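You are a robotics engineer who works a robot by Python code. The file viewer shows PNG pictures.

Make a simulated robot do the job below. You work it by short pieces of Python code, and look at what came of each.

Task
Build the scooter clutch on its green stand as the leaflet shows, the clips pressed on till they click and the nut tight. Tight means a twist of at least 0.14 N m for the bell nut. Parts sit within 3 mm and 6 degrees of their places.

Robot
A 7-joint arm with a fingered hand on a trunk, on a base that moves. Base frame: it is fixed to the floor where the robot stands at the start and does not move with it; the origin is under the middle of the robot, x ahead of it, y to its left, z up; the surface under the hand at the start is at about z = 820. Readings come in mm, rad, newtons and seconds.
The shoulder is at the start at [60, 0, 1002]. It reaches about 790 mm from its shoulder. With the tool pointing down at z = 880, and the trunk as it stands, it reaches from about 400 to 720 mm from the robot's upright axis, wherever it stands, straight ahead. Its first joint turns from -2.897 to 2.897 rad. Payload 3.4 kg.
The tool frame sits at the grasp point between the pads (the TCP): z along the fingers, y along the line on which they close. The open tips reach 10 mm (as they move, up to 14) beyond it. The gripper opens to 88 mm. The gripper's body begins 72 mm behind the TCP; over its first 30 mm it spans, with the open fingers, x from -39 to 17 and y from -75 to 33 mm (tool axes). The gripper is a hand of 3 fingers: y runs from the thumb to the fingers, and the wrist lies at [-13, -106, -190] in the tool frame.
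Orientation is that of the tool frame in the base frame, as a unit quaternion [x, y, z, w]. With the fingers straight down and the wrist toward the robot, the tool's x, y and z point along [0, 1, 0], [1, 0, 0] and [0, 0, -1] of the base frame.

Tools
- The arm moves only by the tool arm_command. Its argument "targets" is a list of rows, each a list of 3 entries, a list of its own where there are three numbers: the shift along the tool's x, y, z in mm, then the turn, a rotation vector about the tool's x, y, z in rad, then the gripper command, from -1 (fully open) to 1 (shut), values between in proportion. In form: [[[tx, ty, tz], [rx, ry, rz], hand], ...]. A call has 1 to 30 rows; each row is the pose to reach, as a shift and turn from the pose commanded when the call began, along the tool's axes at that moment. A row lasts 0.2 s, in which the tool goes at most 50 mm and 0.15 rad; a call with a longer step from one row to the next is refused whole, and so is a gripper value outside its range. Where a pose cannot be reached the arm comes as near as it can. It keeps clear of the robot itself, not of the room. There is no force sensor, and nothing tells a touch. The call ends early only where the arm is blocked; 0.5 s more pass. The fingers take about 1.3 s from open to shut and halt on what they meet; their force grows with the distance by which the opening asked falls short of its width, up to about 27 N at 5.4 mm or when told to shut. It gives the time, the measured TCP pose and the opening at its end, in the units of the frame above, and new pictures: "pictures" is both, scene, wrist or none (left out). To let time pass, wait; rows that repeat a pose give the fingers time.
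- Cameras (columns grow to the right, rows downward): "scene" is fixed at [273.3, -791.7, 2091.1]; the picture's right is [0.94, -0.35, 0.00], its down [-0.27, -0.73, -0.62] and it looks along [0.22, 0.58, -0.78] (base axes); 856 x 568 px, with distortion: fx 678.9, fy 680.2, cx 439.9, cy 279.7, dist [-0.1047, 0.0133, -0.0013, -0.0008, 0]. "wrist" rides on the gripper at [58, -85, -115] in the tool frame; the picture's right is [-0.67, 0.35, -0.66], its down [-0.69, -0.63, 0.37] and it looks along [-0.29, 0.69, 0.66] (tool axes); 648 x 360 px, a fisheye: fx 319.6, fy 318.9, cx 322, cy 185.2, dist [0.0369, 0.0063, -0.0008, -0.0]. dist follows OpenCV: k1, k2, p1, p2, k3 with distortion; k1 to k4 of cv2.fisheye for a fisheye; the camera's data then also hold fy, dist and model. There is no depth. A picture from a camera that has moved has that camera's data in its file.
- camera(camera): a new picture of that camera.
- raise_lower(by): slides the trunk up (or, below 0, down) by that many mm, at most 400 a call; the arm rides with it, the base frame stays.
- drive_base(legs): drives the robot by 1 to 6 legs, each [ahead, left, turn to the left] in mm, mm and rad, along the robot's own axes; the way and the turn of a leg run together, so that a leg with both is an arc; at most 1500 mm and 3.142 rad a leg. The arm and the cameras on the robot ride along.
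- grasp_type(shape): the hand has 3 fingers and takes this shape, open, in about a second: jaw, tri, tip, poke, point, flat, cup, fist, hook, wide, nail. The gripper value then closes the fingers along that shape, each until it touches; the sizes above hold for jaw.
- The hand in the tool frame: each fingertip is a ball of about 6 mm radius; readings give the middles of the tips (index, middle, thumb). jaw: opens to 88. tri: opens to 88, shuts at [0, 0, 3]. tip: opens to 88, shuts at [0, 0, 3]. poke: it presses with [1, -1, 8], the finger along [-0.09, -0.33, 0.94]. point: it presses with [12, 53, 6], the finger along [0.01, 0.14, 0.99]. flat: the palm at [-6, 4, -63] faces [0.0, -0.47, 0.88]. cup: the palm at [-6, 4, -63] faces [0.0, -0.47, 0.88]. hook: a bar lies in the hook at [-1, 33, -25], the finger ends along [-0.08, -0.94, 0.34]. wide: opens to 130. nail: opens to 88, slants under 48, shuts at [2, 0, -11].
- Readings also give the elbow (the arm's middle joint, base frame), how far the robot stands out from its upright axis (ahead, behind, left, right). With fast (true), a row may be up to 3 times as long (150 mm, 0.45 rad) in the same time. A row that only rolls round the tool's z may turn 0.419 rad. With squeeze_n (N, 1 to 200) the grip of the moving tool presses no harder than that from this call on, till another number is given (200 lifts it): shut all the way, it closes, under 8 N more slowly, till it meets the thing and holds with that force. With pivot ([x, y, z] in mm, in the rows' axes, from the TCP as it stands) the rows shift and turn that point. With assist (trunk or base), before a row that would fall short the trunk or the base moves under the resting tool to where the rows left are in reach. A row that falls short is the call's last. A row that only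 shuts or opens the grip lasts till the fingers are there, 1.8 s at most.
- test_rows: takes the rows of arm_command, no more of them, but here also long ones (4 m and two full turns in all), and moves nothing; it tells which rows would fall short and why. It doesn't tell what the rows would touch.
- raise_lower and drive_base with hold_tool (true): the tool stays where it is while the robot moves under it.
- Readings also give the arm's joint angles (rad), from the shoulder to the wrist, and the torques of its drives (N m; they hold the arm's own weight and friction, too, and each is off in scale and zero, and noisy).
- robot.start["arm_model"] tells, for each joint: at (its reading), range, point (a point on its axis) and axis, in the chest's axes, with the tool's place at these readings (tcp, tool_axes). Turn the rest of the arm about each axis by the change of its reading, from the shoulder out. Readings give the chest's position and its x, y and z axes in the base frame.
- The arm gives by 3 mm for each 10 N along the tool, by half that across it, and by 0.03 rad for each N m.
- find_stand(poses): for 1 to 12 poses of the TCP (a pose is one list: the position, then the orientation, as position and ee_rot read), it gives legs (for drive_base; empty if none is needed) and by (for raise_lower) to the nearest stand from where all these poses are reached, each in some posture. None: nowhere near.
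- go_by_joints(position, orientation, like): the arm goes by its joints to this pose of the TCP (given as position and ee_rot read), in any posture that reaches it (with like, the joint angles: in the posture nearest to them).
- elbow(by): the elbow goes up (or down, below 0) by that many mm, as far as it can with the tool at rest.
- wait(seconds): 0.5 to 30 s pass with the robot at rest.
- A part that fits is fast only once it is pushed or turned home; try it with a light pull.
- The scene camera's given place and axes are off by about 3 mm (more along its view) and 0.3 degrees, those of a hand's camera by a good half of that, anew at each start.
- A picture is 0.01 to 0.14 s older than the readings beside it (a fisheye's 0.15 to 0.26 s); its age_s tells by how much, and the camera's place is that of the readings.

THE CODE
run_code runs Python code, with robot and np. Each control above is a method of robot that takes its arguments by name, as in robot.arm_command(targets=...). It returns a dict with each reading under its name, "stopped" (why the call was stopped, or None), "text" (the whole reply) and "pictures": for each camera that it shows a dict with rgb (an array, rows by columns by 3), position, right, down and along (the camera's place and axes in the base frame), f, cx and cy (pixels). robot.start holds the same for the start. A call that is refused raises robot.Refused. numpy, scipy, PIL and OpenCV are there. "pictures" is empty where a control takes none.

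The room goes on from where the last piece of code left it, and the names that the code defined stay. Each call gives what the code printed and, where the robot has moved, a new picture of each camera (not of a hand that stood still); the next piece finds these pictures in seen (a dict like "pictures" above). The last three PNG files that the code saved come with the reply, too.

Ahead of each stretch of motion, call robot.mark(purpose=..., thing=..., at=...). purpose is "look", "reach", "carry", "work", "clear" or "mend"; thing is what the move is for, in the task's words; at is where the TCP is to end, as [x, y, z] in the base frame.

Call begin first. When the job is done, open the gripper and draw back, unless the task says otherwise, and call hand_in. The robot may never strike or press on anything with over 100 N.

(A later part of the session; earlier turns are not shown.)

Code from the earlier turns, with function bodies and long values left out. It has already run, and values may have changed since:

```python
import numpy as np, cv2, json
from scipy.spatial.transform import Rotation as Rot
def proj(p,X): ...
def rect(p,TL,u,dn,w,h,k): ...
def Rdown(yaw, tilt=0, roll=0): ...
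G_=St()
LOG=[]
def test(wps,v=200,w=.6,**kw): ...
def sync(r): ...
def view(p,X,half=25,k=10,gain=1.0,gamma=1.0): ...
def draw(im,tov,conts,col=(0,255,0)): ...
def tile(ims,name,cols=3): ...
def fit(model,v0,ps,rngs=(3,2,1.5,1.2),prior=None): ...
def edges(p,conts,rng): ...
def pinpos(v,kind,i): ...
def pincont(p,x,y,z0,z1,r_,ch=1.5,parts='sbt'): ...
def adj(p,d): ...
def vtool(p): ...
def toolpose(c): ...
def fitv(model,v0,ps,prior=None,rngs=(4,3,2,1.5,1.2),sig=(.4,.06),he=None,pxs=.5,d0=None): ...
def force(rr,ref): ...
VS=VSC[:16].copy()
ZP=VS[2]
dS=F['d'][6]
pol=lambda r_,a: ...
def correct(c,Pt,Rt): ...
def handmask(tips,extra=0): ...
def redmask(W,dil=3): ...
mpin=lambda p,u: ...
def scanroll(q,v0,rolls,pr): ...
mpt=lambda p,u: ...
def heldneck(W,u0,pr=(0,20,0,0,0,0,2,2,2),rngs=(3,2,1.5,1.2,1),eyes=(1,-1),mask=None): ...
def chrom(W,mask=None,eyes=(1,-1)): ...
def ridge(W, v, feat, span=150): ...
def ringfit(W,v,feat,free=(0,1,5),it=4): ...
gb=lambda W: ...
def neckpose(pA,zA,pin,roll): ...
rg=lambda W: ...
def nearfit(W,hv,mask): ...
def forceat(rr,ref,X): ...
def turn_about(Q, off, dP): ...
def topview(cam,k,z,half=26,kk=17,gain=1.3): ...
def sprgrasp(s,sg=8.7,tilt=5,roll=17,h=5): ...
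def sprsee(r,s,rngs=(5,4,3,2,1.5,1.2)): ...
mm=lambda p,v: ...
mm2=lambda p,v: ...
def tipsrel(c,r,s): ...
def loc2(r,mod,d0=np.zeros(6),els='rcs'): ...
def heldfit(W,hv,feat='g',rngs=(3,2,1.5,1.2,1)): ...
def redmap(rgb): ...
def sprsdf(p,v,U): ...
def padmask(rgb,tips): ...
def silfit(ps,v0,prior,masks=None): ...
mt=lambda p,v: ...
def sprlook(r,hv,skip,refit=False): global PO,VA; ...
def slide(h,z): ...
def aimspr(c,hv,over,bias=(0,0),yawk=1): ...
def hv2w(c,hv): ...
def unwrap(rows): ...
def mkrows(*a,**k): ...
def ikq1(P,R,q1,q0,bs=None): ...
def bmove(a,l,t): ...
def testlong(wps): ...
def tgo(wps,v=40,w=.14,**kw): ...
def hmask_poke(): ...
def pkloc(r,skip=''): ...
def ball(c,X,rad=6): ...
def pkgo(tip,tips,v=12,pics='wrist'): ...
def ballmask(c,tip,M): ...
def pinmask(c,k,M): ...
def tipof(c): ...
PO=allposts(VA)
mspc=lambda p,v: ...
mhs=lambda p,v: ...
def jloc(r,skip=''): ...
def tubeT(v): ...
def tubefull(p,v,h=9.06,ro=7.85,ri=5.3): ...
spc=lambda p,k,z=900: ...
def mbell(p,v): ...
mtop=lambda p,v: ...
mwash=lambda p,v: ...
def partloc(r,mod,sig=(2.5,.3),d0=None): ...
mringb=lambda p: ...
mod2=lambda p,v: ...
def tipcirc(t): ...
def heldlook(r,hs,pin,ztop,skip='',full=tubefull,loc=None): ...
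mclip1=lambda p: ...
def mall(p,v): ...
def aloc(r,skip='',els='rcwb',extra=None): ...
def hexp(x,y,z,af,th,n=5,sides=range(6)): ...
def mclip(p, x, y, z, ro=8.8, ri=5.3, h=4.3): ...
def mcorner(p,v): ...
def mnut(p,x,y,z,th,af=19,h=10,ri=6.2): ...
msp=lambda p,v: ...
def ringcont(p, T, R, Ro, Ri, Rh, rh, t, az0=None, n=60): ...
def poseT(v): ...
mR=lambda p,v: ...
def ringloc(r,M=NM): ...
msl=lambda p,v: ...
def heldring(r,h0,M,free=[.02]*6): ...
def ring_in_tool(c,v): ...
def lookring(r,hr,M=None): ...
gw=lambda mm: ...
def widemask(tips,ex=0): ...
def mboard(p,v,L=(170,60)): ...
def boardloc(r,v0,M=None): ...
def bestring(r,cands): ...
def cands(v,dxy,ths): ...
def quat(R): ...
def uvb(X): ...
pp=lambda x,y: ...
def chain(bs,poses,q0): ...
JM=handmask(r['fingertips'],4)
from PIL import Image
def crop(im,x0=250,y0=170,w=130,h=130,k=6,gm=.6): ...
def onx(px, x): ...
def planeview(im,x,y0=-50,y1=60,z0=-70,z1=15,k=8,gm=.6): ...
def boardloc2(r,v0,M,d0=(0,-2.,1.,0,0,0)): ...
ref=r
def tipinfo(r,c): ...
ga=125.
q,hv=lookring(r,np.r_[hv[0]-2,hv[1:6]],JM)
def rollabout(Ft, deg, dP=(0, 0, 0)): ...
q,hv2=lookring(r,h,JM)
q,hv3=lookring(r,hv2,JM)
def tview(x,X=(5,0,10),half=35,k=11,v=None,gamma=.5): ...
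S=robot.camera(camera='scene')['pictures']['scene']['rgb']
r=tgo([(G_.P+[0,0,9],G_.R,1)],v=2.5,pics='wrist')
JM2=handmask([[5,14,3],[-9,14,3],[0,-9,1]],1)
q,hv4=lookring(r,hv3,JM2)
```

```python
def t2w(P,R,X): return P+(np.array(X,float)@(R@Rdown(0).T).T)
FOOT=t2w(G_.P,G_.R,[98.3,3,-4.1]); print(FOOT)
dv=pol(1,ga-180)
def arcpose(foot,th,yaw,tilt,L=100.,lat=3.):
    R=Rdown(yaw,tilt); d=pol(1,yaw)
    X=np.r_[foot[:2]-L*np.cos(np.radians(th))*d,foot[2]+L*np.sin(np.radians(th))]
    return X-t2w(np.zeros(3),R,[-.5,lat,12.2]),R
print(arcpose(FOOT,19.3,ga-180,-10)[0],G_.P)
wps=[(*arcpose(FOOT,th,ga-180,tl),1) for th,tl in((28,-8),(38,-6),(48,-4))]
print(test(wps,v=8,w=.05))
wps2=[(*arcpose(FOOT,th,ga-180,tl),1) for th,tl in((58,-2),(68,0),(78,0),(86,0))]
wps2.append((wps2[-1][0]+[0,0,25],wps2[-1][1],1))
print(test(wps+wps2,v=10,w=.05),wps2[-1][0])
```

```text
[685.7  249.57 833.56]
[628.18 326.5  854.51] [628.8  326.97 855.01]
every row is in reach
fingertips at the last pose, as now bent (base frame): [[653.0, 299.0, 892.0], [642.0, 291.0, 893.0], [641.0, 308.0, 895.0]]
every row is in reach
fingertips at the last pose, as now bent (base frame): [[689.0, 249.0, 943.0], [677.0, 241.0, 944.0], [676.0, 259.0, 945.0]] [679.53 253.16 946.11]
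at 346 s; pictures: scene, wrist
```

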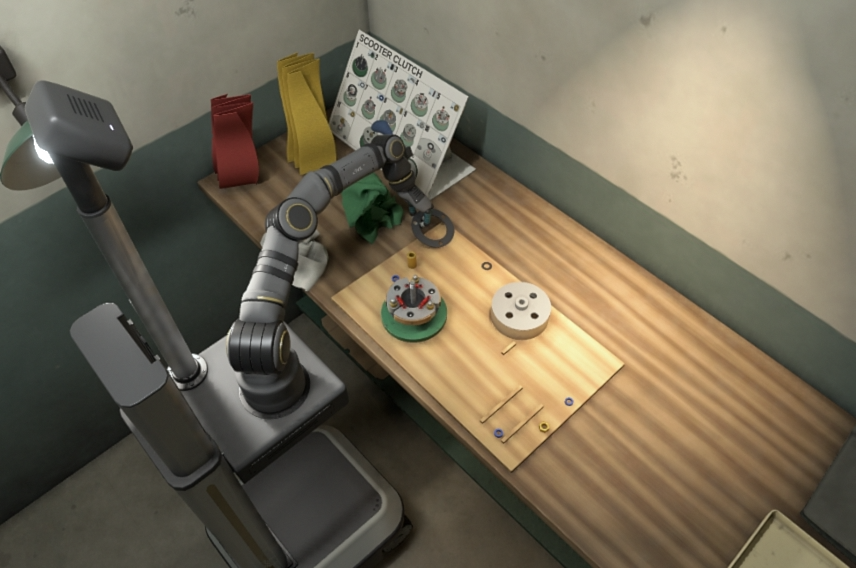

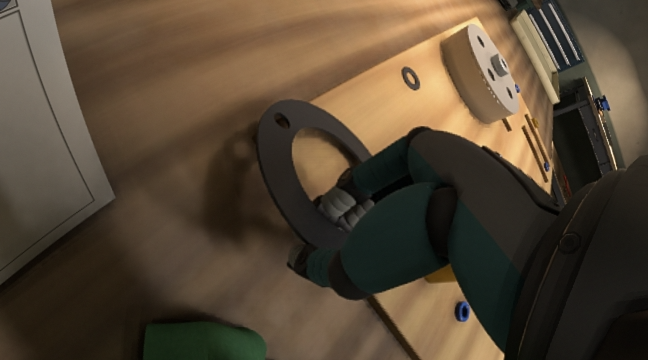

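```python
robot.mark(purpose='carry',thing='side plate',at=[float(x) for x in wps2[-1][0]])
r=tgo(wps,v=7,w=.05,pics='both')
Image.fromarray(crop(r['W']['rgb'],180,100,260,240,4,.6)).save('z.png')
Image.fromarray(crop(r['pictures']['scene']['rgb'],390,160,100,100,8,.7)).save('s.png')
```

```text
t 348.3 aim [644.66 302.95 895.67] est-aim [ 1.91 -1.08 -0.74] rerr [ 0.06  0.08 -0.05] gap 2.1 None
   tips [[4.7, 3.8, 1.7], [-9.1, 5.4, 2.2], [-0.1, -3.8, 1.6]] q [-0.756, 1.169, -1.059, 0.801, 0.365, 1.454, 1.485] tau [-0.12, -15.95, -5.96, -2.83, -0.39, -0.12, -0.05]
at 348 s; pictures: scene, wrist, z.png, s.png
```

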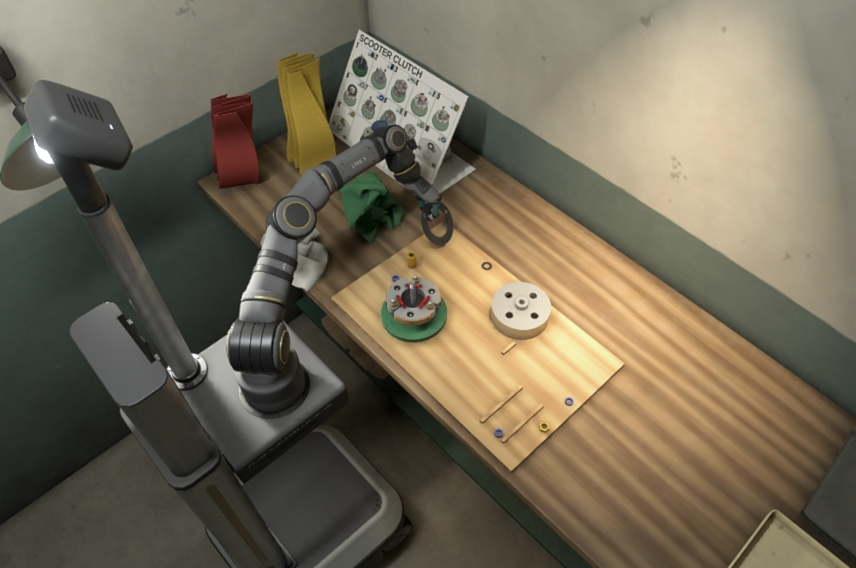

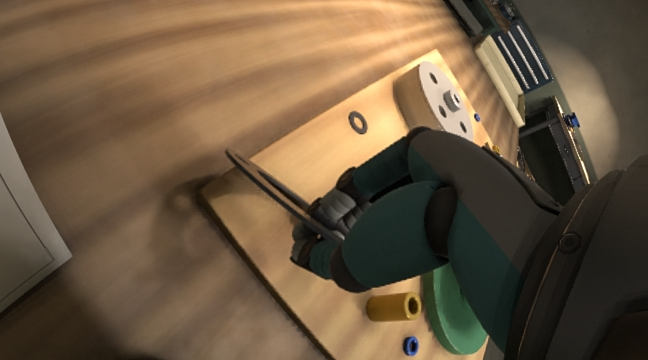

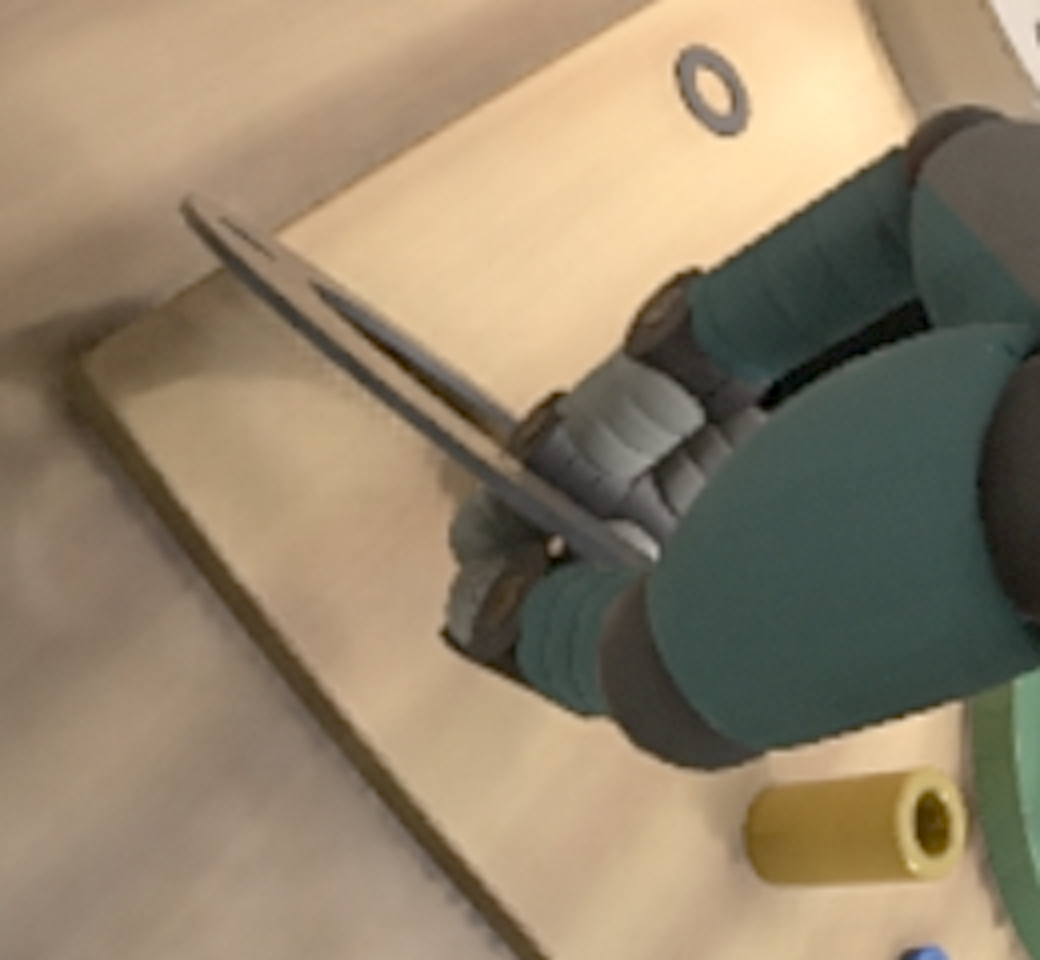

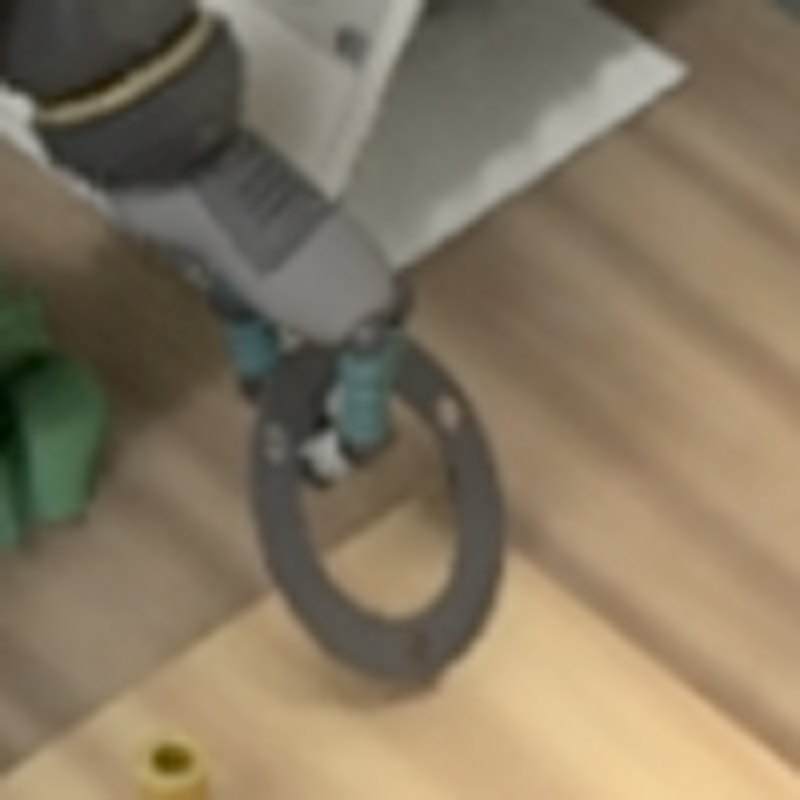

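```python
off=G_.P-wps[-1][0]
r=tgo([(p_+off,R_,1) for p_,R_,_ in wps2],v=9,w=.05,pics='both')
Image.fromarray(crop(r['W']['rgb'],120,100,300,260,4,.6)).save('z.png')
Image.fromarray(crop(r['pictures']['scene']['rgb'],390,160,100,100,8,.7)).save('s.png')
```

```text
t 351.4 aim [680.29 252.72 945.82] est-aim [-0.75 -1.3   0.4 ] rerr [0.15 0.29 0.02] gap 0.0 None
   tips [[5.1, 1.0, 3.2], [-9.3, 3.1, 1.7], [0.1, -2.7, 0.7]] q [-0.668, 1.108, -1.098, 0.768, 0.293, 1.475, 1.377] tau [-0.41, -15.82, -6.06, -3.02, -0.45, -0.15, 0.03]
at 351 s; pictures: scene, wrist, z.png, s.png
```

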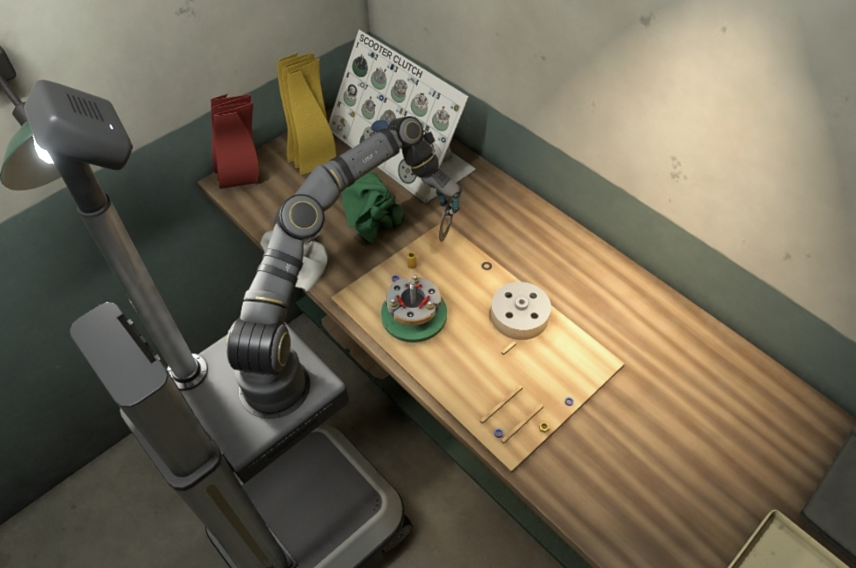

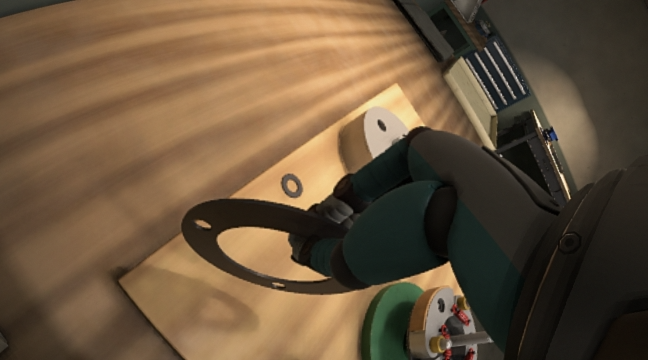

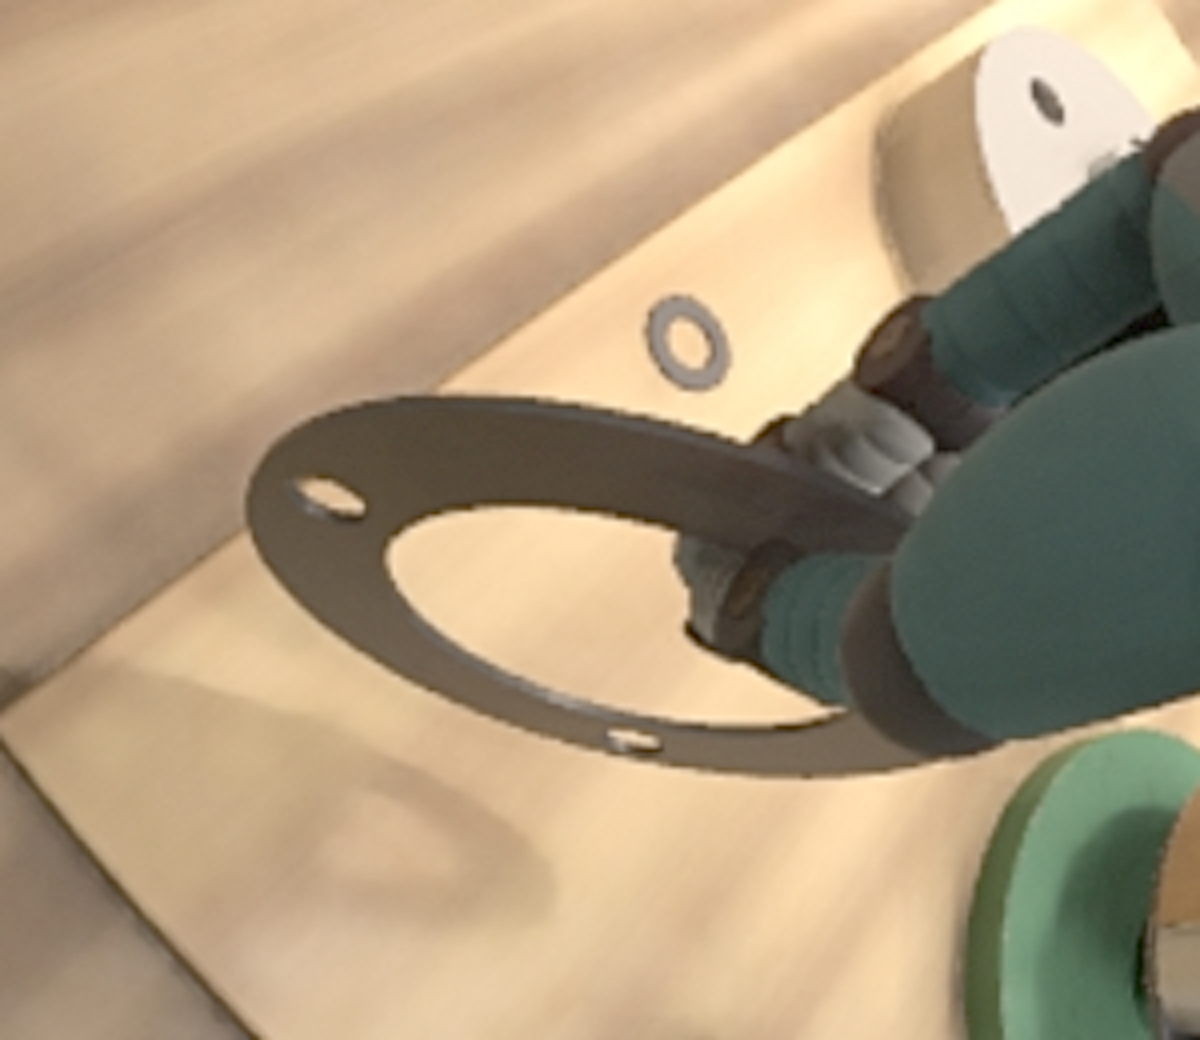

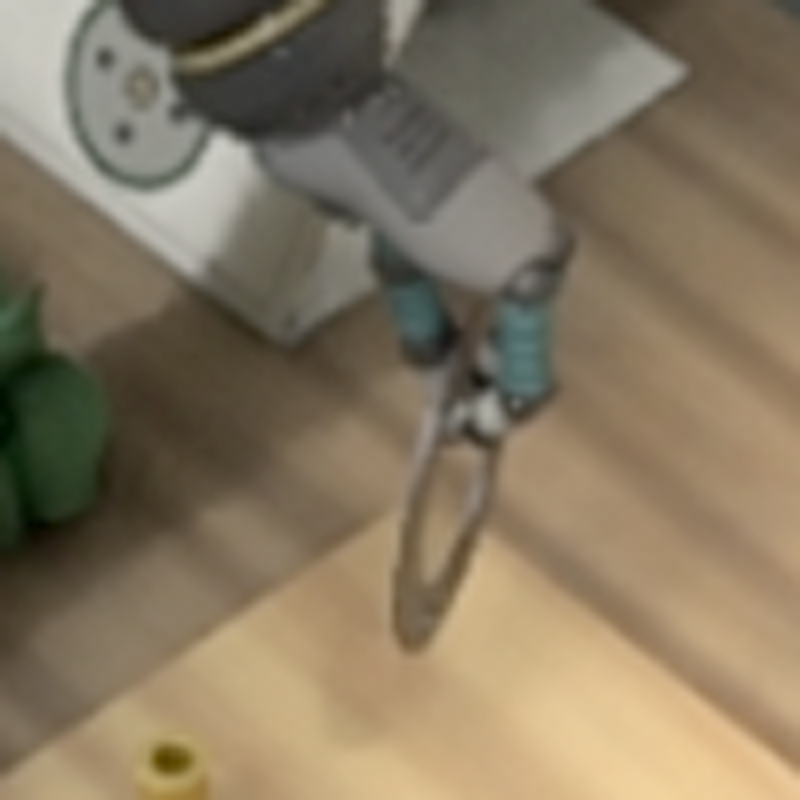

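```python
def poseH(v):
    R=Rot.from_euler('ZYXZ',[v[3],v[4],0,v[5]],degrees=True).as_matrix()  # yaw, pitch (far end down), spin
    return (lambda X:np.array(X,float)@R.T+np.array(v[:3])),R
def ringH(p,T,R,Ro=55.45,Ri=35.15,Rh=45.58,rh=5.45,t=1.47,n=72):
    pc=R.T@(p['position']-T([[0,0,0]])[0]); sg=np.sign(pc[2])
    def loop(cx,cy,rr,outer,n):
        a=np.linspace(0,2*np.pi,n,endpoint=False); u=np.c_[np.cos(a),np.sin(a)]; X=[cx,cy]+rr*u
        dv=pc[:2]-X; s=sg*(dv*u).sum(1)/np.linalg.norm(np.c_[dv,np.full(n,pc[2])],axis=1)*(1 if outer else -1)
        return T(np.c_[X,t/(1+np.exp(np.clip(s*25,-30,30)))])
    out=[loop(0,0,Ro,1,n),loop(0,0,Ri,0,n*2//3)]
    for k in range(3): a=np.radians(120*k); out.append(loop(Rh*np.cos(a),Rh*np.sin(a),rh,0,16))
    return out
mH=lambda p,v: ringH(p,*poseH(v))
JM3=handmask([[5,3,3],[-9,3,3],[0,-3,1]],2)
def hangfit(r,v0,M=JM3,scan=True):
    q=vtool(r['W']); q['mask']=M; best=None
    for dth in ((-12,-6,0,6) if scan else (0,)):
      for dps in ((-10,0,10) if scan else (0,)):
        v=np.array(v0,float); T,R=poseH(v); piv=T([[-35*np.cos(np.radians(v[5])),35*np.sin(np.radians(v[5])),0]])[0]
        v[4]+=dth; v[3]+=dps; T,R=poseH(v); v[:3]+=piv-T([[-35*np.cos(np.radians(v[5])),35*np.sin(np.radians(v[5])),0]])[0]
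        v,e=fit(mH,v,[q],rngs=(9,6,4,3,2,1.5,1.2))
        E,N,Wt=edges(q,mH(q,v),1.5); res=((proj(q,np.vstack(mH(q,v)))-E)*N).sum(1); sc=(Wt*(abs(res)<.5)).sum()
        if best is None or sc>best[0]: best=(sc,v)
    v=best[1]; print('hang',v,best[0])
    im2=cv2.resize(q['rgb'],None,fx=2.4,fy=2.4,interpolation=cv2.INTER_CUBIC); im2=((im2/255.)**.7*255).astype(np.uint8); draw(im2,lambda X:(proj(q,X)+.5)*2.4-.5,mH(q,v)); tile([im2],'b.png',1)
    return v
vh=hangfit(r,[2,-1,-30,0,86,86])
```

```text
Traceback (most recent call last):
  File "code287", line 27, in <module>
    vh=hangfit(r,[2,-1,-30,0,86,86])
  File "code287", line 19, in hangfit
    v=np.array(v0,float); T,R=poseH(v); piv=T([[-35*np.cos(np.radians(v[5])),35*np.sin(np.radians(v[5])),0]])[0]
                              ~~~~~^^^
  File "code287", line 2, in poseH
    R=Rot.from_euler('ZYXZ',[v[3],v[4],0,v[5]],degrees=True).as_matrix()  # yaw, pitch (far end down), spin
      ~~~~~~~~~~~~~~^^^^^^^^^^^^^^^^^^^^^^^^^^^^^^^^^^^^^^^^
ValueError: Expected axis specification to be a non-empty string of upto 3 characters, got ZYXZ
at 351 s; pictures: none, as the robot has not moved
```

```python
def poseH(v):
    R=Rot.from_euler('ZYZ',[v[3],v[4],v[5]],degrees=True).as_matrix()  # yaw, pitch (far end down), spin
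    return (lambda X:np.array(X,float)@R.T+np.array(v[:3])),R
vh=hangfit(r,[2,-1,-30,0,86,86])
```

```text
hang [ -0.25  -2.45 -29.72  15.27  90.48  84.62] 96.01242123634873
at 351 s; pictures: b.png
```

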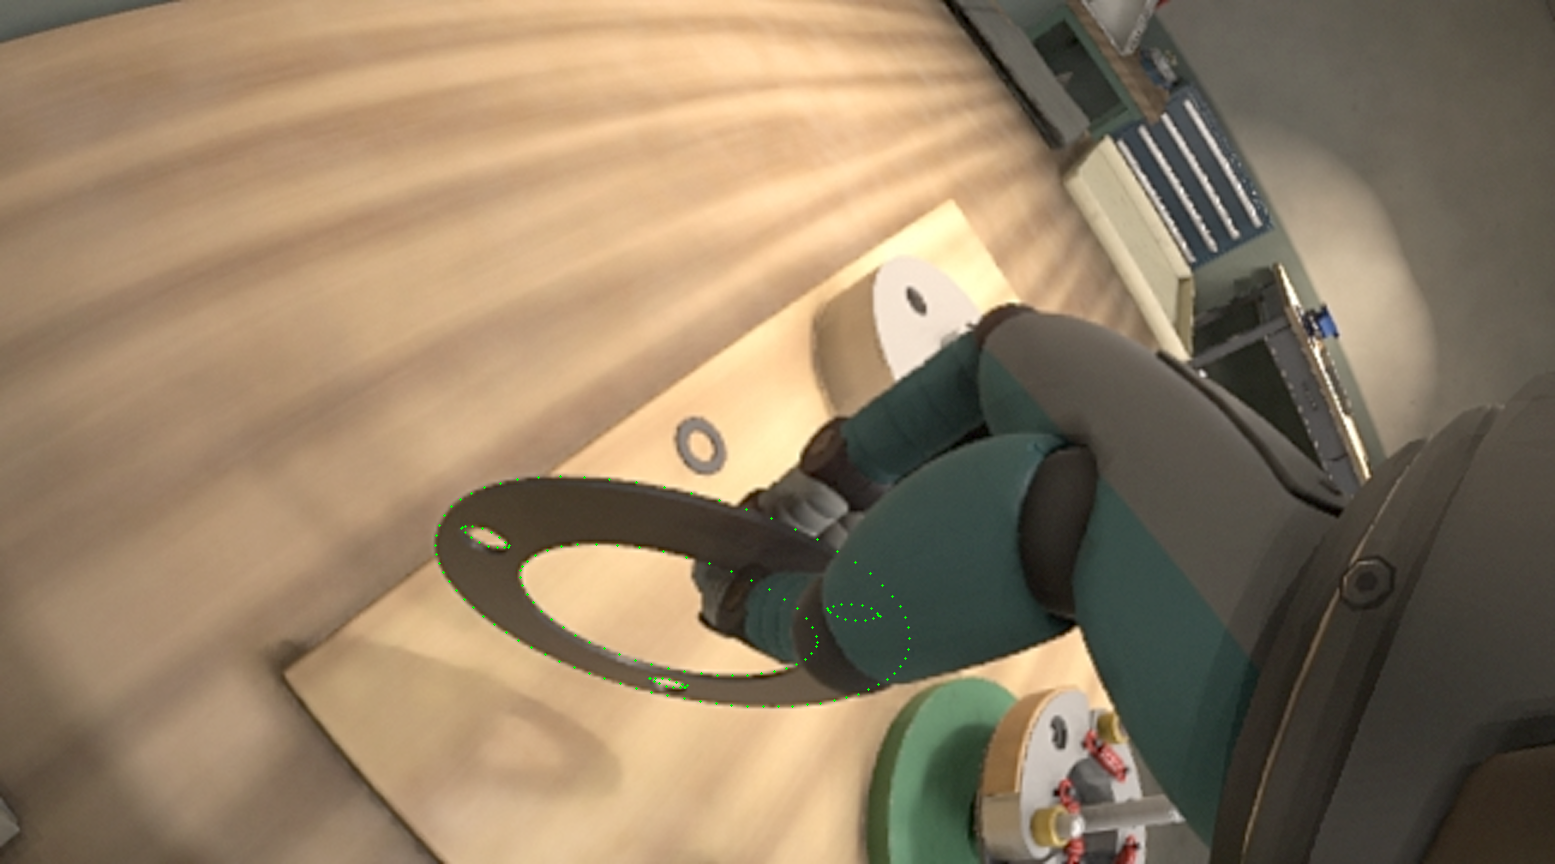

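```python
PINS=np.array([pinpos(VS,'p',k) for k in range(3)]); print(PINS)
def laypose(th,tilt,twist,spin0=84.6,zh=917.,out=0.):
    a0=120-spin0
    a=np.degrees(np.arccos(np.clip((55.45-min((zh-900)/np.sin(np.radians(max(th,1))),32.6))/45.58,-1,1))); a=max(a,a0)
    psi=a-55.6
    Rr=Rot.from_euler('ZYZ',[psi,th,-a],degrees=True).as_matrix()   # local x = hole 2
    H=np.r_[PINS[2]+out*pol(1,psi),zh]; C=H-Rr@[45.58,0,0]
    gl=np.r_[pol(35.15,180+a0),0]; Gw=C+Rr@gl
    rel=th+tilt
    gy=np.interp(rel,[10,45,90],[7,2,0]); gz=np.interp(rel,[10,45,90],[14,9,5.4])
    R=Rdown(-20.2-twist,tilt)
    return Gw-t2w(np.zeros(3),R,[gy,-2.3,gz]),R,C,Rr
def fingers(P,R,y=2.5):
    pts=[]
    for x in(5,-9.5):
        pts.append([(y,x,-2.5,6),(y+7,x,12,7),(y+17,x,26,8),(y+28,x,58,9)])
    pts.append([(-y,0,-1,6),(-y-10,0,16,8),(-y-26,0,43,12)])
    out=[]
    for f in pts:
        f=np.array(f,float)
        for a,b in zip(f[:-1],f[1:]):
            for s in np.linspace(0,1,6): u=a+s*(b-a); out.append(np.r_[t2w(P,R,u[:3]),u[3]])
    return np.array(out)
def cyld(F,xy,r_,zt):
    dr=np.maximum(np.linalg.norm(F[:,:2]-xy,axis=1)-r_,0); dz=np.maximum(F[:,2]-zt,0); return (np.hypot(dr,dz)-F[:,3]).min()
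for th,tl,tw,out in((90,0,15,10),(75,2,12,5.5),(62,4,8,2.5),(50,6,4,1),(40,8,0,0),(30,8,0,0),(22,8,0,0),(16,8,0,0)):
    P,R,C,Rr=laypose(th,tl,tw,out=out); F=fingers(P,R)
    ring=np.array([C+Rr@np.r_[pol(rr,a),0] for rr in(35.15,45,55.45) for a in range(0,360,4)]); ring=np.c_[ring,np.zeros(len(ring))]
    low=ring[ring[:,2].argmin()]
    print(th,P.round(1),'shaft',cyld(F,VS[:2],5.9,952).round(1),'pin1',cyld(F,PINS[1],4.95,918).round(1),'ring-shaft',cyld(ring,VS[:2],5.9,952).round(1),'low',low[2].round(1),np.linalg.norm(low[:2]-VS[:2]).round(1),np.degrees(np.arctan2(low[1]-VS[1],low[0]-VS[0])).round(0),'posts',min(cyld(ring,p_,4,908.5) for pp in PO for p_ in pp).round(1))
```

```text
[[550.26 110.26]
 [484.54  65.23]
 [556.39  30.83]]
90 [576.2  54.  983.9] shaft 44.4 pin1 100.5 ring-shaft 41.6 low 898.7 47.5 -20.0 posts 10.1
75 [554.   62.3 980.4] shaft 25.8 pin1 80.8 ring-shaft 36.6 low 899.3 47.7 -20.0 posts 7.7
62 [536.6  70.3 972.6] shaft 12.6 pin1 63.1 ring-shaft 27.1 low 900.0 48.1 -20.0 posts 5.9
50 [522.7  77.5 960.9] shaft 1.4 pin1 45.7 ring-shaft 17.7 low 900.0 48.8 -12.0 posts 5.0
40 [512.5  81.6 948.5] shaft 4.0 pin1 30.7 ring-shaft 15.3 low 900.0 49.5 -4.0 posts 4.8
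30 [504.3  83.8 934.1] shaft 4.9 pin1 15.3 ring-shaft 21.3 low 900.7 51.3 4.0 posts 3.7
22 [500.   83.9 925.9] shaft 5.2 pin1 7.6 ring-shaft 24.8 low 904.8 53.3 4.0 posts 5.0
16 [497.5  84.  919.5] shaft 6.4 pin1 4.3 ring-shaft 26.8 low 908.0 54.4 4.0 posts 5.9
at 351 s; pictures: none, as the robot has not moved
```

```python
for th,tw,out in((62,8,2.5),(55,6,1.5),(50,4,1),(45,2,0),(40,0,0),(30,0,0),(22,0,0),(16,0,0)):
    o=[]
    for tl in(-10,0,8,15,22,30):
        P,R,C,Rr=laypose(th,tl,tw,out=out); o.append(cyld(fingers(P,R),VS[:2],5.9,952).round(1))
    print(th,o)
S=adj(r['pictures']['scene'],dS)
im=rect(S,np.r_[VS[0]+80,VS[1]+80,900],np.r_[0,-1,0],np.r_[-1,0,0],160,160,5)
Image.fromarray(im).save('s.png')
print([ (i,LOG[i]['position']) for i in range(137,157)])
```

```text
62 [np.float64(11.1), np.float64(12.0), np.float64(13.2), np.float64(14.0), np.float64(14.6), np.float64(15.3)]
55 [np.float64(4.8), np.float64(5.4), np.float64(6.3), np.float64(7.3), np.float64(8.1), np.float64(8.9)]
50 [np.float64(2.9), np.float64(1.5), np.float64(1.5), np.float64(2.1), np.float64(3.2), np.float64(4.3)]
45 [np.float64(4.1), np.float64(3.1), np.float64(2.3), np.float64(1.3), np.float64(0.6), np.float64(0.7)]
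40 [np.float64(3.5), np.float64(4.1), np.float64(4.0), np.float64(3.9), np.float64(3.7), np.float64(3.0)]
30 [np.float64(-0.3), np.float64(2.5), np.float64(4.9), np.float64(6.8), np.float64(8.7), np.float64(10.5)]
22 [np.float64(0.4), np.float64(3.2), np.float64(5.2), np.float64(7.3), np.float64(9.8), np.float64(12.5)]
16 [np.float64(-0.5), np.float64(3.6), np.float64(6.4), np.float64(8.8), np.float64(10.6), np.float64(13.4)]
[(137, [485.0, 64.8, 930.2]), (138, [485.2, 64.0, 911.9]), (139, [483.9, 64.0, 910.2]), (140, [492.2, 80.5, 968.5]), (141, [758.5, 116.2, 860.6]), (142, [756.6, 116.5, 842.1]), (143, [758.0, 114.8, 842.1]), (144, [550.7, 110.9, 931.0]), (145, [550.3, 109.5, 916.3]), (146, [549.0, 109.6, 914.7]), (147, [565.0, 110.8, 967.4]), (148, [575.9, -292.6, 859.3]), (149, [578.3, -294.7, 842.7]), (150, [578.2, -294.5, 842.8]), (151, [559.2, 30.6, 932.7]), (152, [556.2, 30.7, 929.6]), (153, [556.0, 31.4, 917.8]), (154, [555.1, 31.2, 918.1]), (155, [577.3, 44.6, 966.0]), (156, [632.0, 202.1, 887.2])]
at 351 s; pictures: s.png
```

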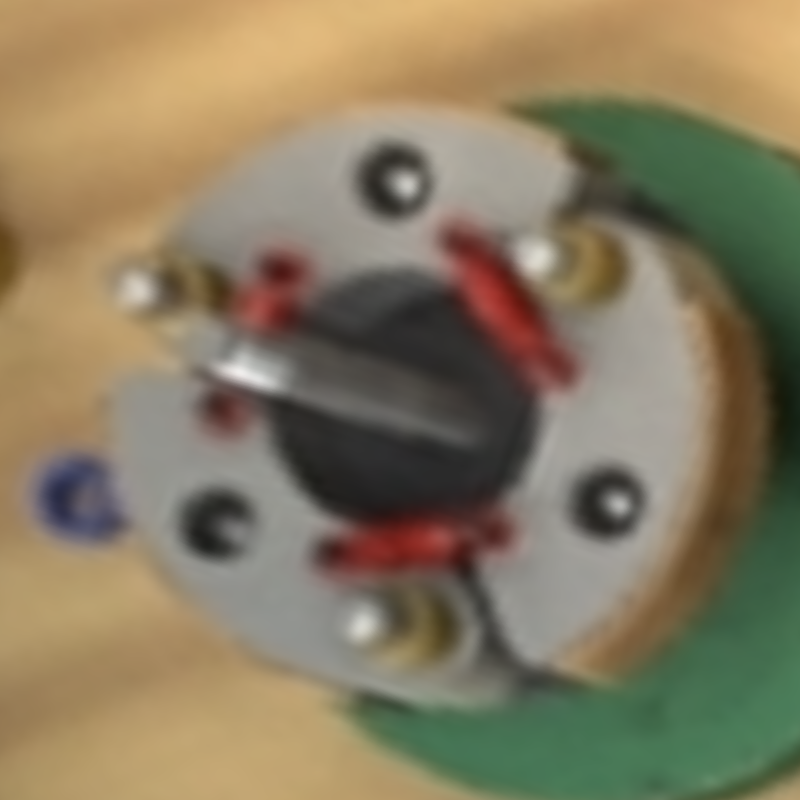

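```python
P1=np.array([606.,190,1000]); R1=Rdown(-35.2,0)
Ph,Rh_,C,Rr=laypose(90,0,15,out=12,zh=923.); print(Ph)
robot.mark(purpose='carry',thing='side plate',at=[float(x) for x in Ph])
r=tgo([(G_.P+[-15,-12,30],Rdown(-50),1),(P1,R1,1)],v=14,w=.06,pics='none')
r=robot.drive_base(legs=[[-30,-140,0]]); sync(r); print(r['text'][:900])
```

```text
[576.67  67.36 984.75]
t 354.0 aim [ 606.  190. 1000.] est-aim [1. 0. 1.] rerr [-0.36 -0.06 -0.03] gap 0.0 None
   tips [[5.1, 1.0, 3.2], [-9.3, 3.1, 1.7], [-0.7, -2.4, 1.8]] q [-1.236, 0.609, -1.33, 1.597, 0.033, 1.033, 1.061] tau [-0.03, -8.64, -5.55, -4.79, -0.27, -0.22, -0.05]
clock: 355.4
position: [634.4, 47.3, 1000.6]
ee_rot: [0.889, 0.458, 0.0, 0.002]
finger_gap: 0.0
shape: jaw
fingertips: [[5.1, 1.0, 3.2], [-9.3, 3.1, 1.7], [-0.1, -2.4, 0.8]]
joint angles: [-1.236, 0.607, -1.33, 1.6, 0.033, 1.028, 1.063]
joint torques: [0.05, -7.78, -6.26, -4.65, -0.36, -0.23, 0.01]
elbow: [244.8, 1.9, 1208.8]
trunk travel left (down, up): [-476.0, 114.0]
robot x, y, heading: [167.4, -177.1, 0.393]
stands out: [553.0, 260.0, 281.0, 270.0]
chest position: [164.1, -175.2, 1002.0]
chest axes: [[0.9229, 0.385, 0.0001], [-0.385, 0.9229, -0.0015], [-0.0007, 0.0014, 1.0]]
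at 355 s; pictures: scene, wrist
```

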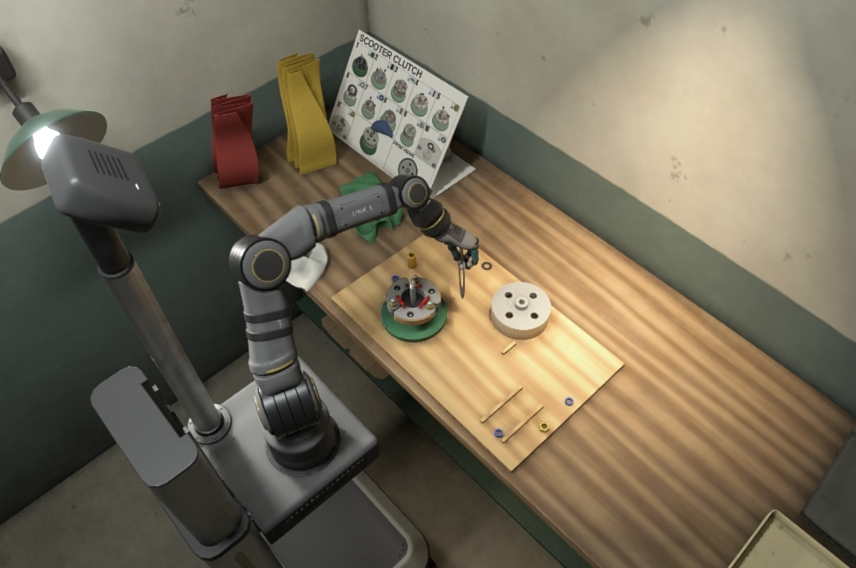

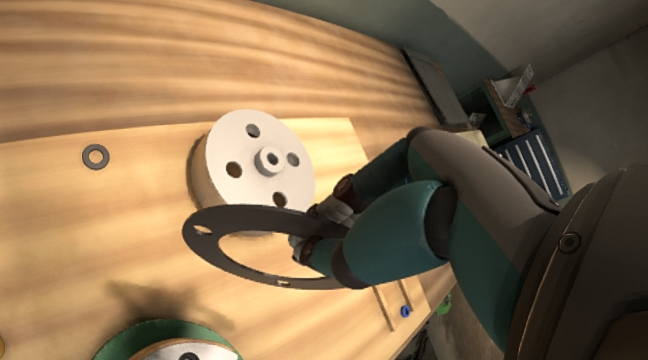

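```python
Ph,Rh_,C,Rr=laypose(90,0,15,out=13,zh=918.2); Ph=Ph+[0,0,5]; print(Ph,C)
path=[(75,2,12,5.5,918),(62,6,8,2.5,917.5),(50,10,4,1,917),(40,12,0,0,917),(30,14,0,0,917),(22,15,0,0,917)]
print(test([(Ph,Rh_,1)]+[(*laypose(th,tl,tw,out=o,zh=z)[:2],1) for th,tl,tw,o,z in path],v=20,w=.1))
r=tgo([(Ph+[14,-4,5],Rh_,1),(Ph,Rh_,1)],v=8,w=.06,pics='both')
vh=hangfit(r,vh)
```

```text
[579.04  53.   990.1 ] [577.71  51.12 955.35]
every row is in reach
fingertips at the last pose, as now bent (base frame): [[506.0, 87.0, 924.0], [503.0, 73.0, 925.0], [500.0, 83.0, 925.0]]
t 357.7 aim [579.04  53.   990.1 ] est-aim [ 0.71 -1.26 -1.28] rerr [-0.    0.26 -0.13] gap 0.0 None
   tips [[5.1, 1.0, 3.2], [-9.3, 3.1, 1.7], [-0.1, -2.4, 0.8]] q [-1.562, 0.55, -1.504, 1.805, -0.037, 1.012, 1.178] tau [-0.02, -5.53, -5.3, -4.84, -0.32, -0.17, -0.05]
hang [ -0.68  -3.54 -28.68  18.47  91.58  83.3 ] 93.34920009871044
at 358 s; pictures: scene, wrist, b.png
```

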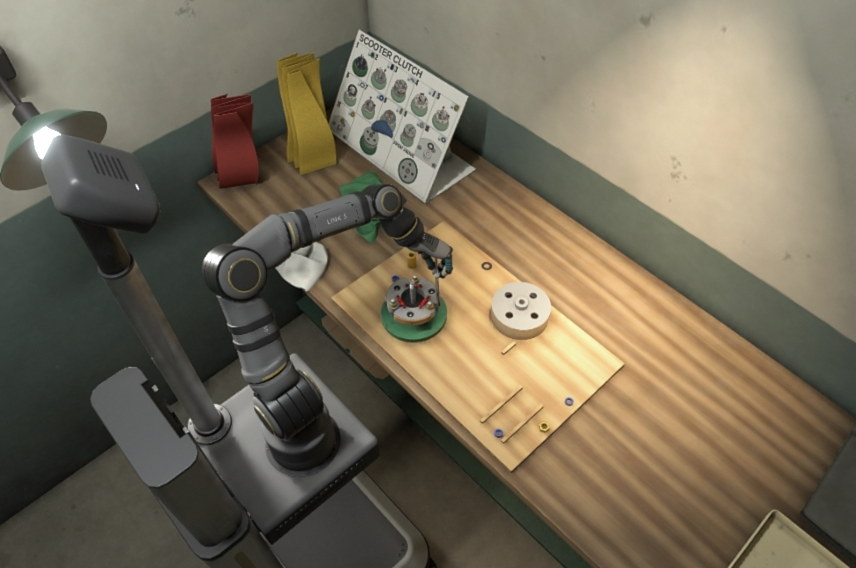

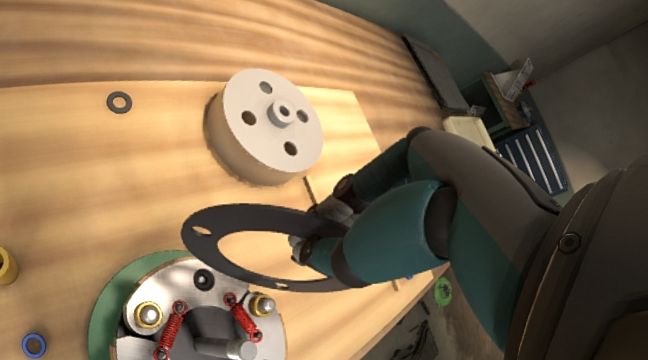

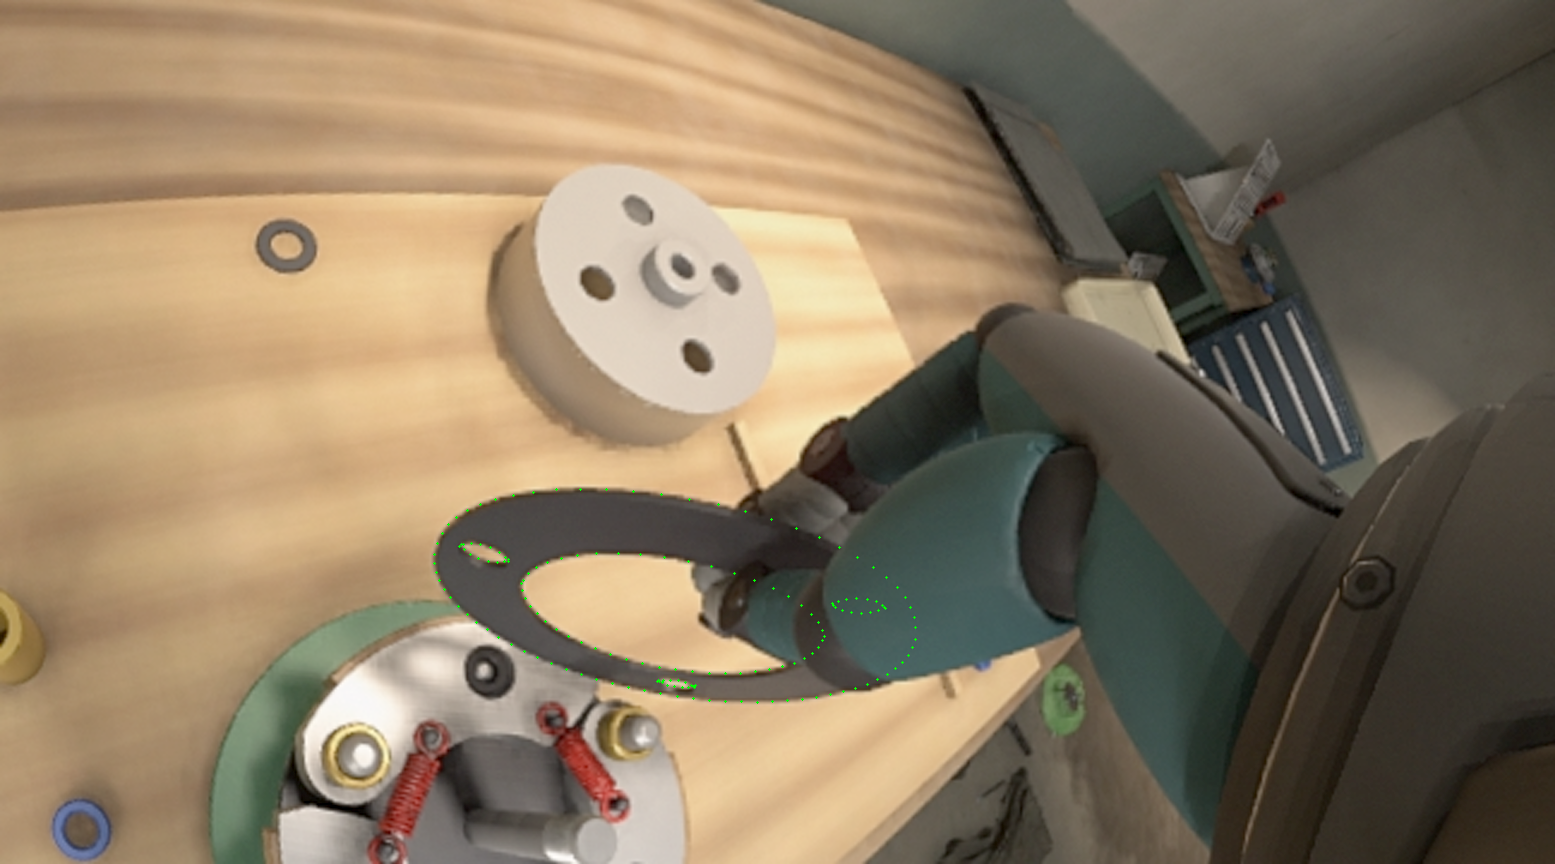

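```python
def mall2(p,v):
    sk=p.get('skip',''); p2=dict(p); p2['skip']=sk+'p0p1p2'; c=mall(p2,v)
    for k in range(3):
        if 'q%d'%k not in sk: c+=spc(p,k)+pincont(p,*PINS[k],909.5,ZP+VS[6],VS[5])
    return c
def ringmask(q,v,d=3):
    T,R=poseH(v); m=np.zeros((360,648),np.uint8)
    for z in(0,1.5):
        mm=np.zeros_like(m)
        for rr,val in((55.45,1),(35.15,0)):
            pts=T([np.r_[pol(rr,a),z] for a in range(0,360,4)]); cv2.fillPoly(mm,[proj(q,pts).round().astype(np.int32)],val)
        m|=mm
    return cv2.dilate(m,np.ones((2*d+1,)*2,np.uint8))
def aloc2(r,skip='',els='cwb',extra=None,show=True,model=None):
    model=mall2 if model is None else model
    W=r['W']; m=handmask(r['fingertips'],3); m[:3]=1; m[:,:3]=1; m[-3:]=1; W['mask']=m|redmask(W,3); W['skip']=skip; W['els2']=els
    if extra is not None: W['mask']=W['mask']|extra
    f=fitv(model,[0.],[W],prior=[50],sig=(2.5,.3),rngs=(6,5,4,3,2,1.5,1.2)); c=f['cams'][0]; print('loc',f['d'][0],f['med'],toolpose(c)[0])
    if show:
        im2=cv2.resize(c['rgb'],None,fx=2.4,fy=2.4,interpolation=cv2.INTER_CUBIC); im2=((im2/255.)**.7*255).astype(np.uint8); draw(im2,lambda X:(proj(c,X)+.5)*2.4-.5,model(c,[0])); tile([im2],'a.png',1)
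    return c
def ringw(c,v):
    Pe,Re=toolpose(c); T,R=poseH(v); M=Re@Rdown(0).T
    Cw=Pe+M@np.array(v[:3]); Rw=M@R
    H=np.array([Cw+Rw@np.r_[pol(45.58,120*k),.73] for k in range(3)])
    n=Rw[:,2]; th=np.degrees(np.arccos(n[2])); psi=np.degrees(np.arctan2(n[1],n[0])); dn=np.cross(n,np.cross(n,[0,0,1.])); dn/=np.linalg.norm(dn); low=Cw+55.45*dn
    print('ring centre',Cw,'tilt %.1f psi %.1f'%(th,psi),'low',low,'R %.1f'%np.linalg.norm(low[:2]-VS[:2]))
    for h in H:
        k=np.linalg.norm(PINS-h[:2],axis=1).argmin(); d=h[:2]-PINS[k]; print('  hole-pin%d'%k,d,'along/lat %.1f %.1f'%(d@pol(1,psi),d@pol(1,psi+90)),'z %.1f'%h[2])
    return Cw,Rw,H
c=aloc2(r,extra=ringmask(vtool(r['W']),vh))
Cw,Rw,H=ringw(c,vh)
```

```text
loc [ 0.5   1.44 -0.53 -0.1  -0.14 -0.2 ] [0.32] [580.19  52.86 988.55]
ring centre [577.52  50.37 959.88] tilt 91.7 psi -17.1 low [575.96  50.85 904.46] R 49.0
  hole-pin0 [ 41.16 -16.8 ] along/lat 44.3 -3.9 z 954.5
  hole-pin2 [17.7   1.76] along/lat 16.4 6.9 z 1001.7
  hole-pin2 [12.76 -6.42] along/lat 14.1 -2.4 z 923.4
at 358 s; pictures: a.png
```

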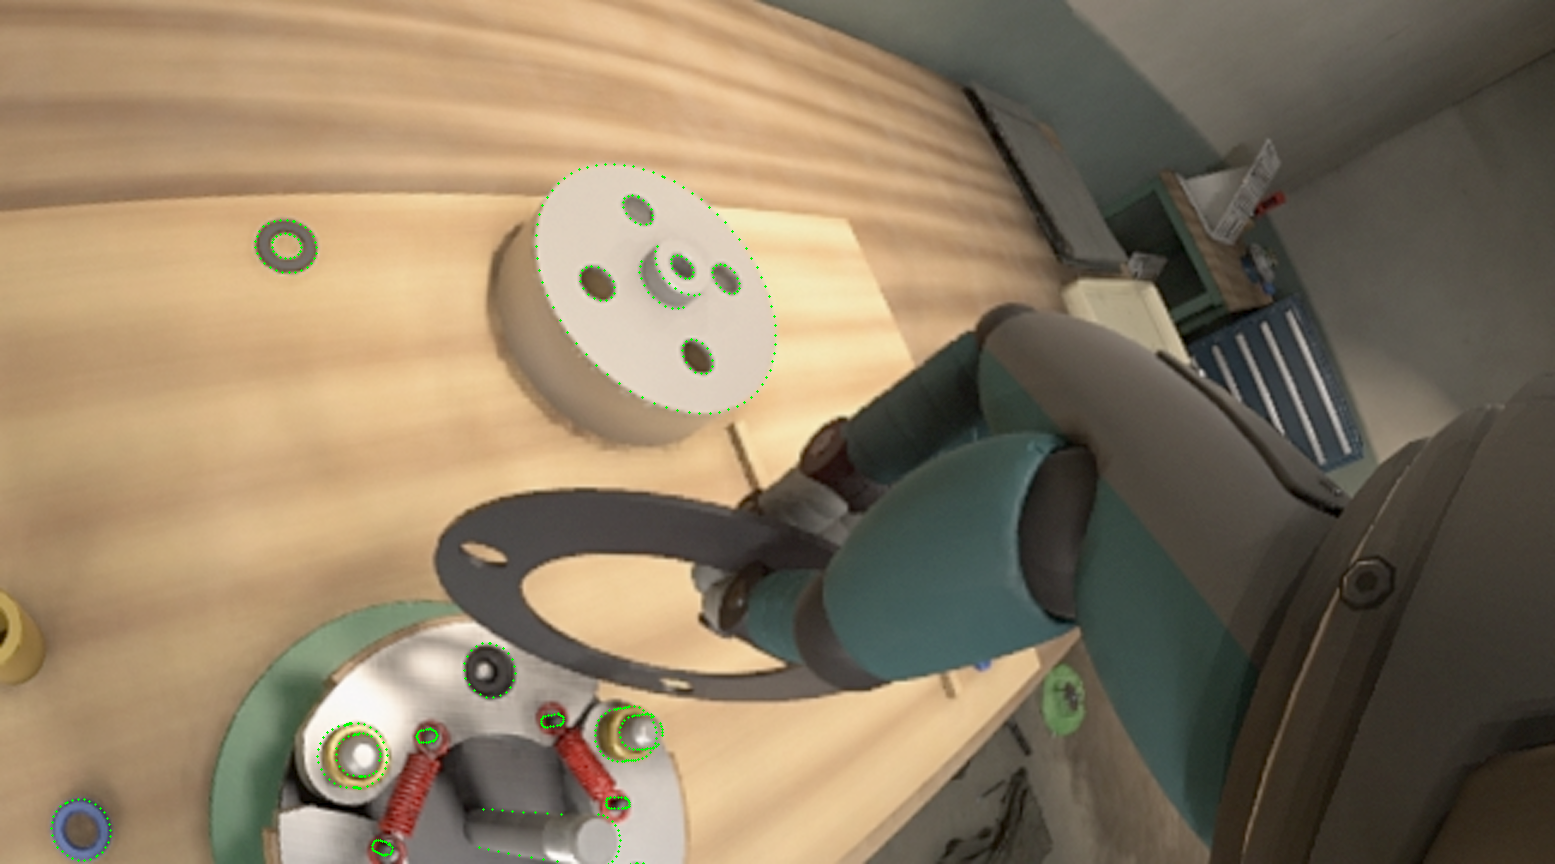

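```python
def laypose(th,tilt,twist,a,zh=917.,out=0.,spin0=83.3,lat=-3.3):
    a0=120-spin0; a=max(a,a0); psi=a-55.6
    Rr=Rot.from_euler('ZYZ',[psi,th,-a],degrees=True).as_matrix()
    H=np.r_[PINS[2]+out*pol(1,psi),zh]; C=H-Rr@[45.58,0,0]
    Gw=C+Rr@np.r_[pol(35.15,180+a0),0]
    rel=th+tilt
    gy=np.interp(rel,[10,45,90],[7,2,0.5]); gz=np.interp(rel,[10,45,90],[14,9.5,6.4])
    R=Rdown(-18.9-twist,tilt)
    return Gw-t2w(np.zeros(3),R,[gy,lat,gz]),R,C,Rr
wps=[]
for th,tl,tw,a,z,o in((88,0,17,0,919.8,8),(75,3,13,0,918.5,5),(62,6,9,39,917.6,2.5)):
    P,R,C,Rr=laypose(th,tl,tw,a,z,o); print(P,(C+55.45*Rr@np.r_[pol(1,max(a,36.7)),0])); wps.append((*correct(c,P,R),1))
robot.mark(purpose='carry',thing='side plate',at=[499.,83.,922.])
r=tgo(wps,v=6,w=.05,pics='both')
def pred(c,C,Rr):
    Pe,Re=toolpose(c); M=Re@Rdown(0).T; e=Rot.from_matrix(M.T@Rr).as_euler('ZYZ',degrees=True); e[2]=(e[2]+120)%360
    return np.r_[M.T@(C-Pe),e]
c=aloc2(r,extra=ringmask(vtool(r['W']),pred(r['W'],C,Rr),10),skip='q2')
vh=hangfit(r,pred(c,C,Rr)); Cw,Rw,H=ringw(c,vh)
```

```text
[571.89  57.83 984.91] [573.41  53.8  900.91]
[553.69  64.07 980.49] [574.58  53.4  900.24]
[536.84  71.52 971.89] [575.99  54.92 899.92]
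t 360.9 aim [535.97  71.16 972.92] est-aim [ 1.23  0.08 -0.07] rerr [ 0.16 -0.31  0.08] gap 0.0 None
   tips [[5.1, 0.3, 3.4], [-9.6, 1.9, 2.6], [-0.9, -2.0, 1.6]] q [-1.908, 0.618, -1.665, 2.011, -0.096, 0.874, 1.25] tau [0.1, -4.11, -5.04, -3.91, -0.22, -0.24, -0.02]
loc [-0.17  1.14  0.14 -0.16  0.04 -0.2 ] [0.34] [536.61  71.87 973.22]
hang [ 139.64  -19.26 -201.29   30.69   63.95   80.26] 67.7408133537341
ring centre [670.11 -19.46 788.23] tilt 58.6 psi 4.8 low [698.91 -17.05 740.9 ] R 189.1
  hole-pin2 [116.11  -5.59] along/lat 115.2 -15.3 z 779.6
  hole-pin2 [ 92.75 -65.14] along/lat 87.0 -72.6 z 825.9
  hole-pin2 [134.16 -79.99] along/lat 127.0 -90.9 z 760.3
at 361 s; pictures: scene, wrist, a.png, b.png
```

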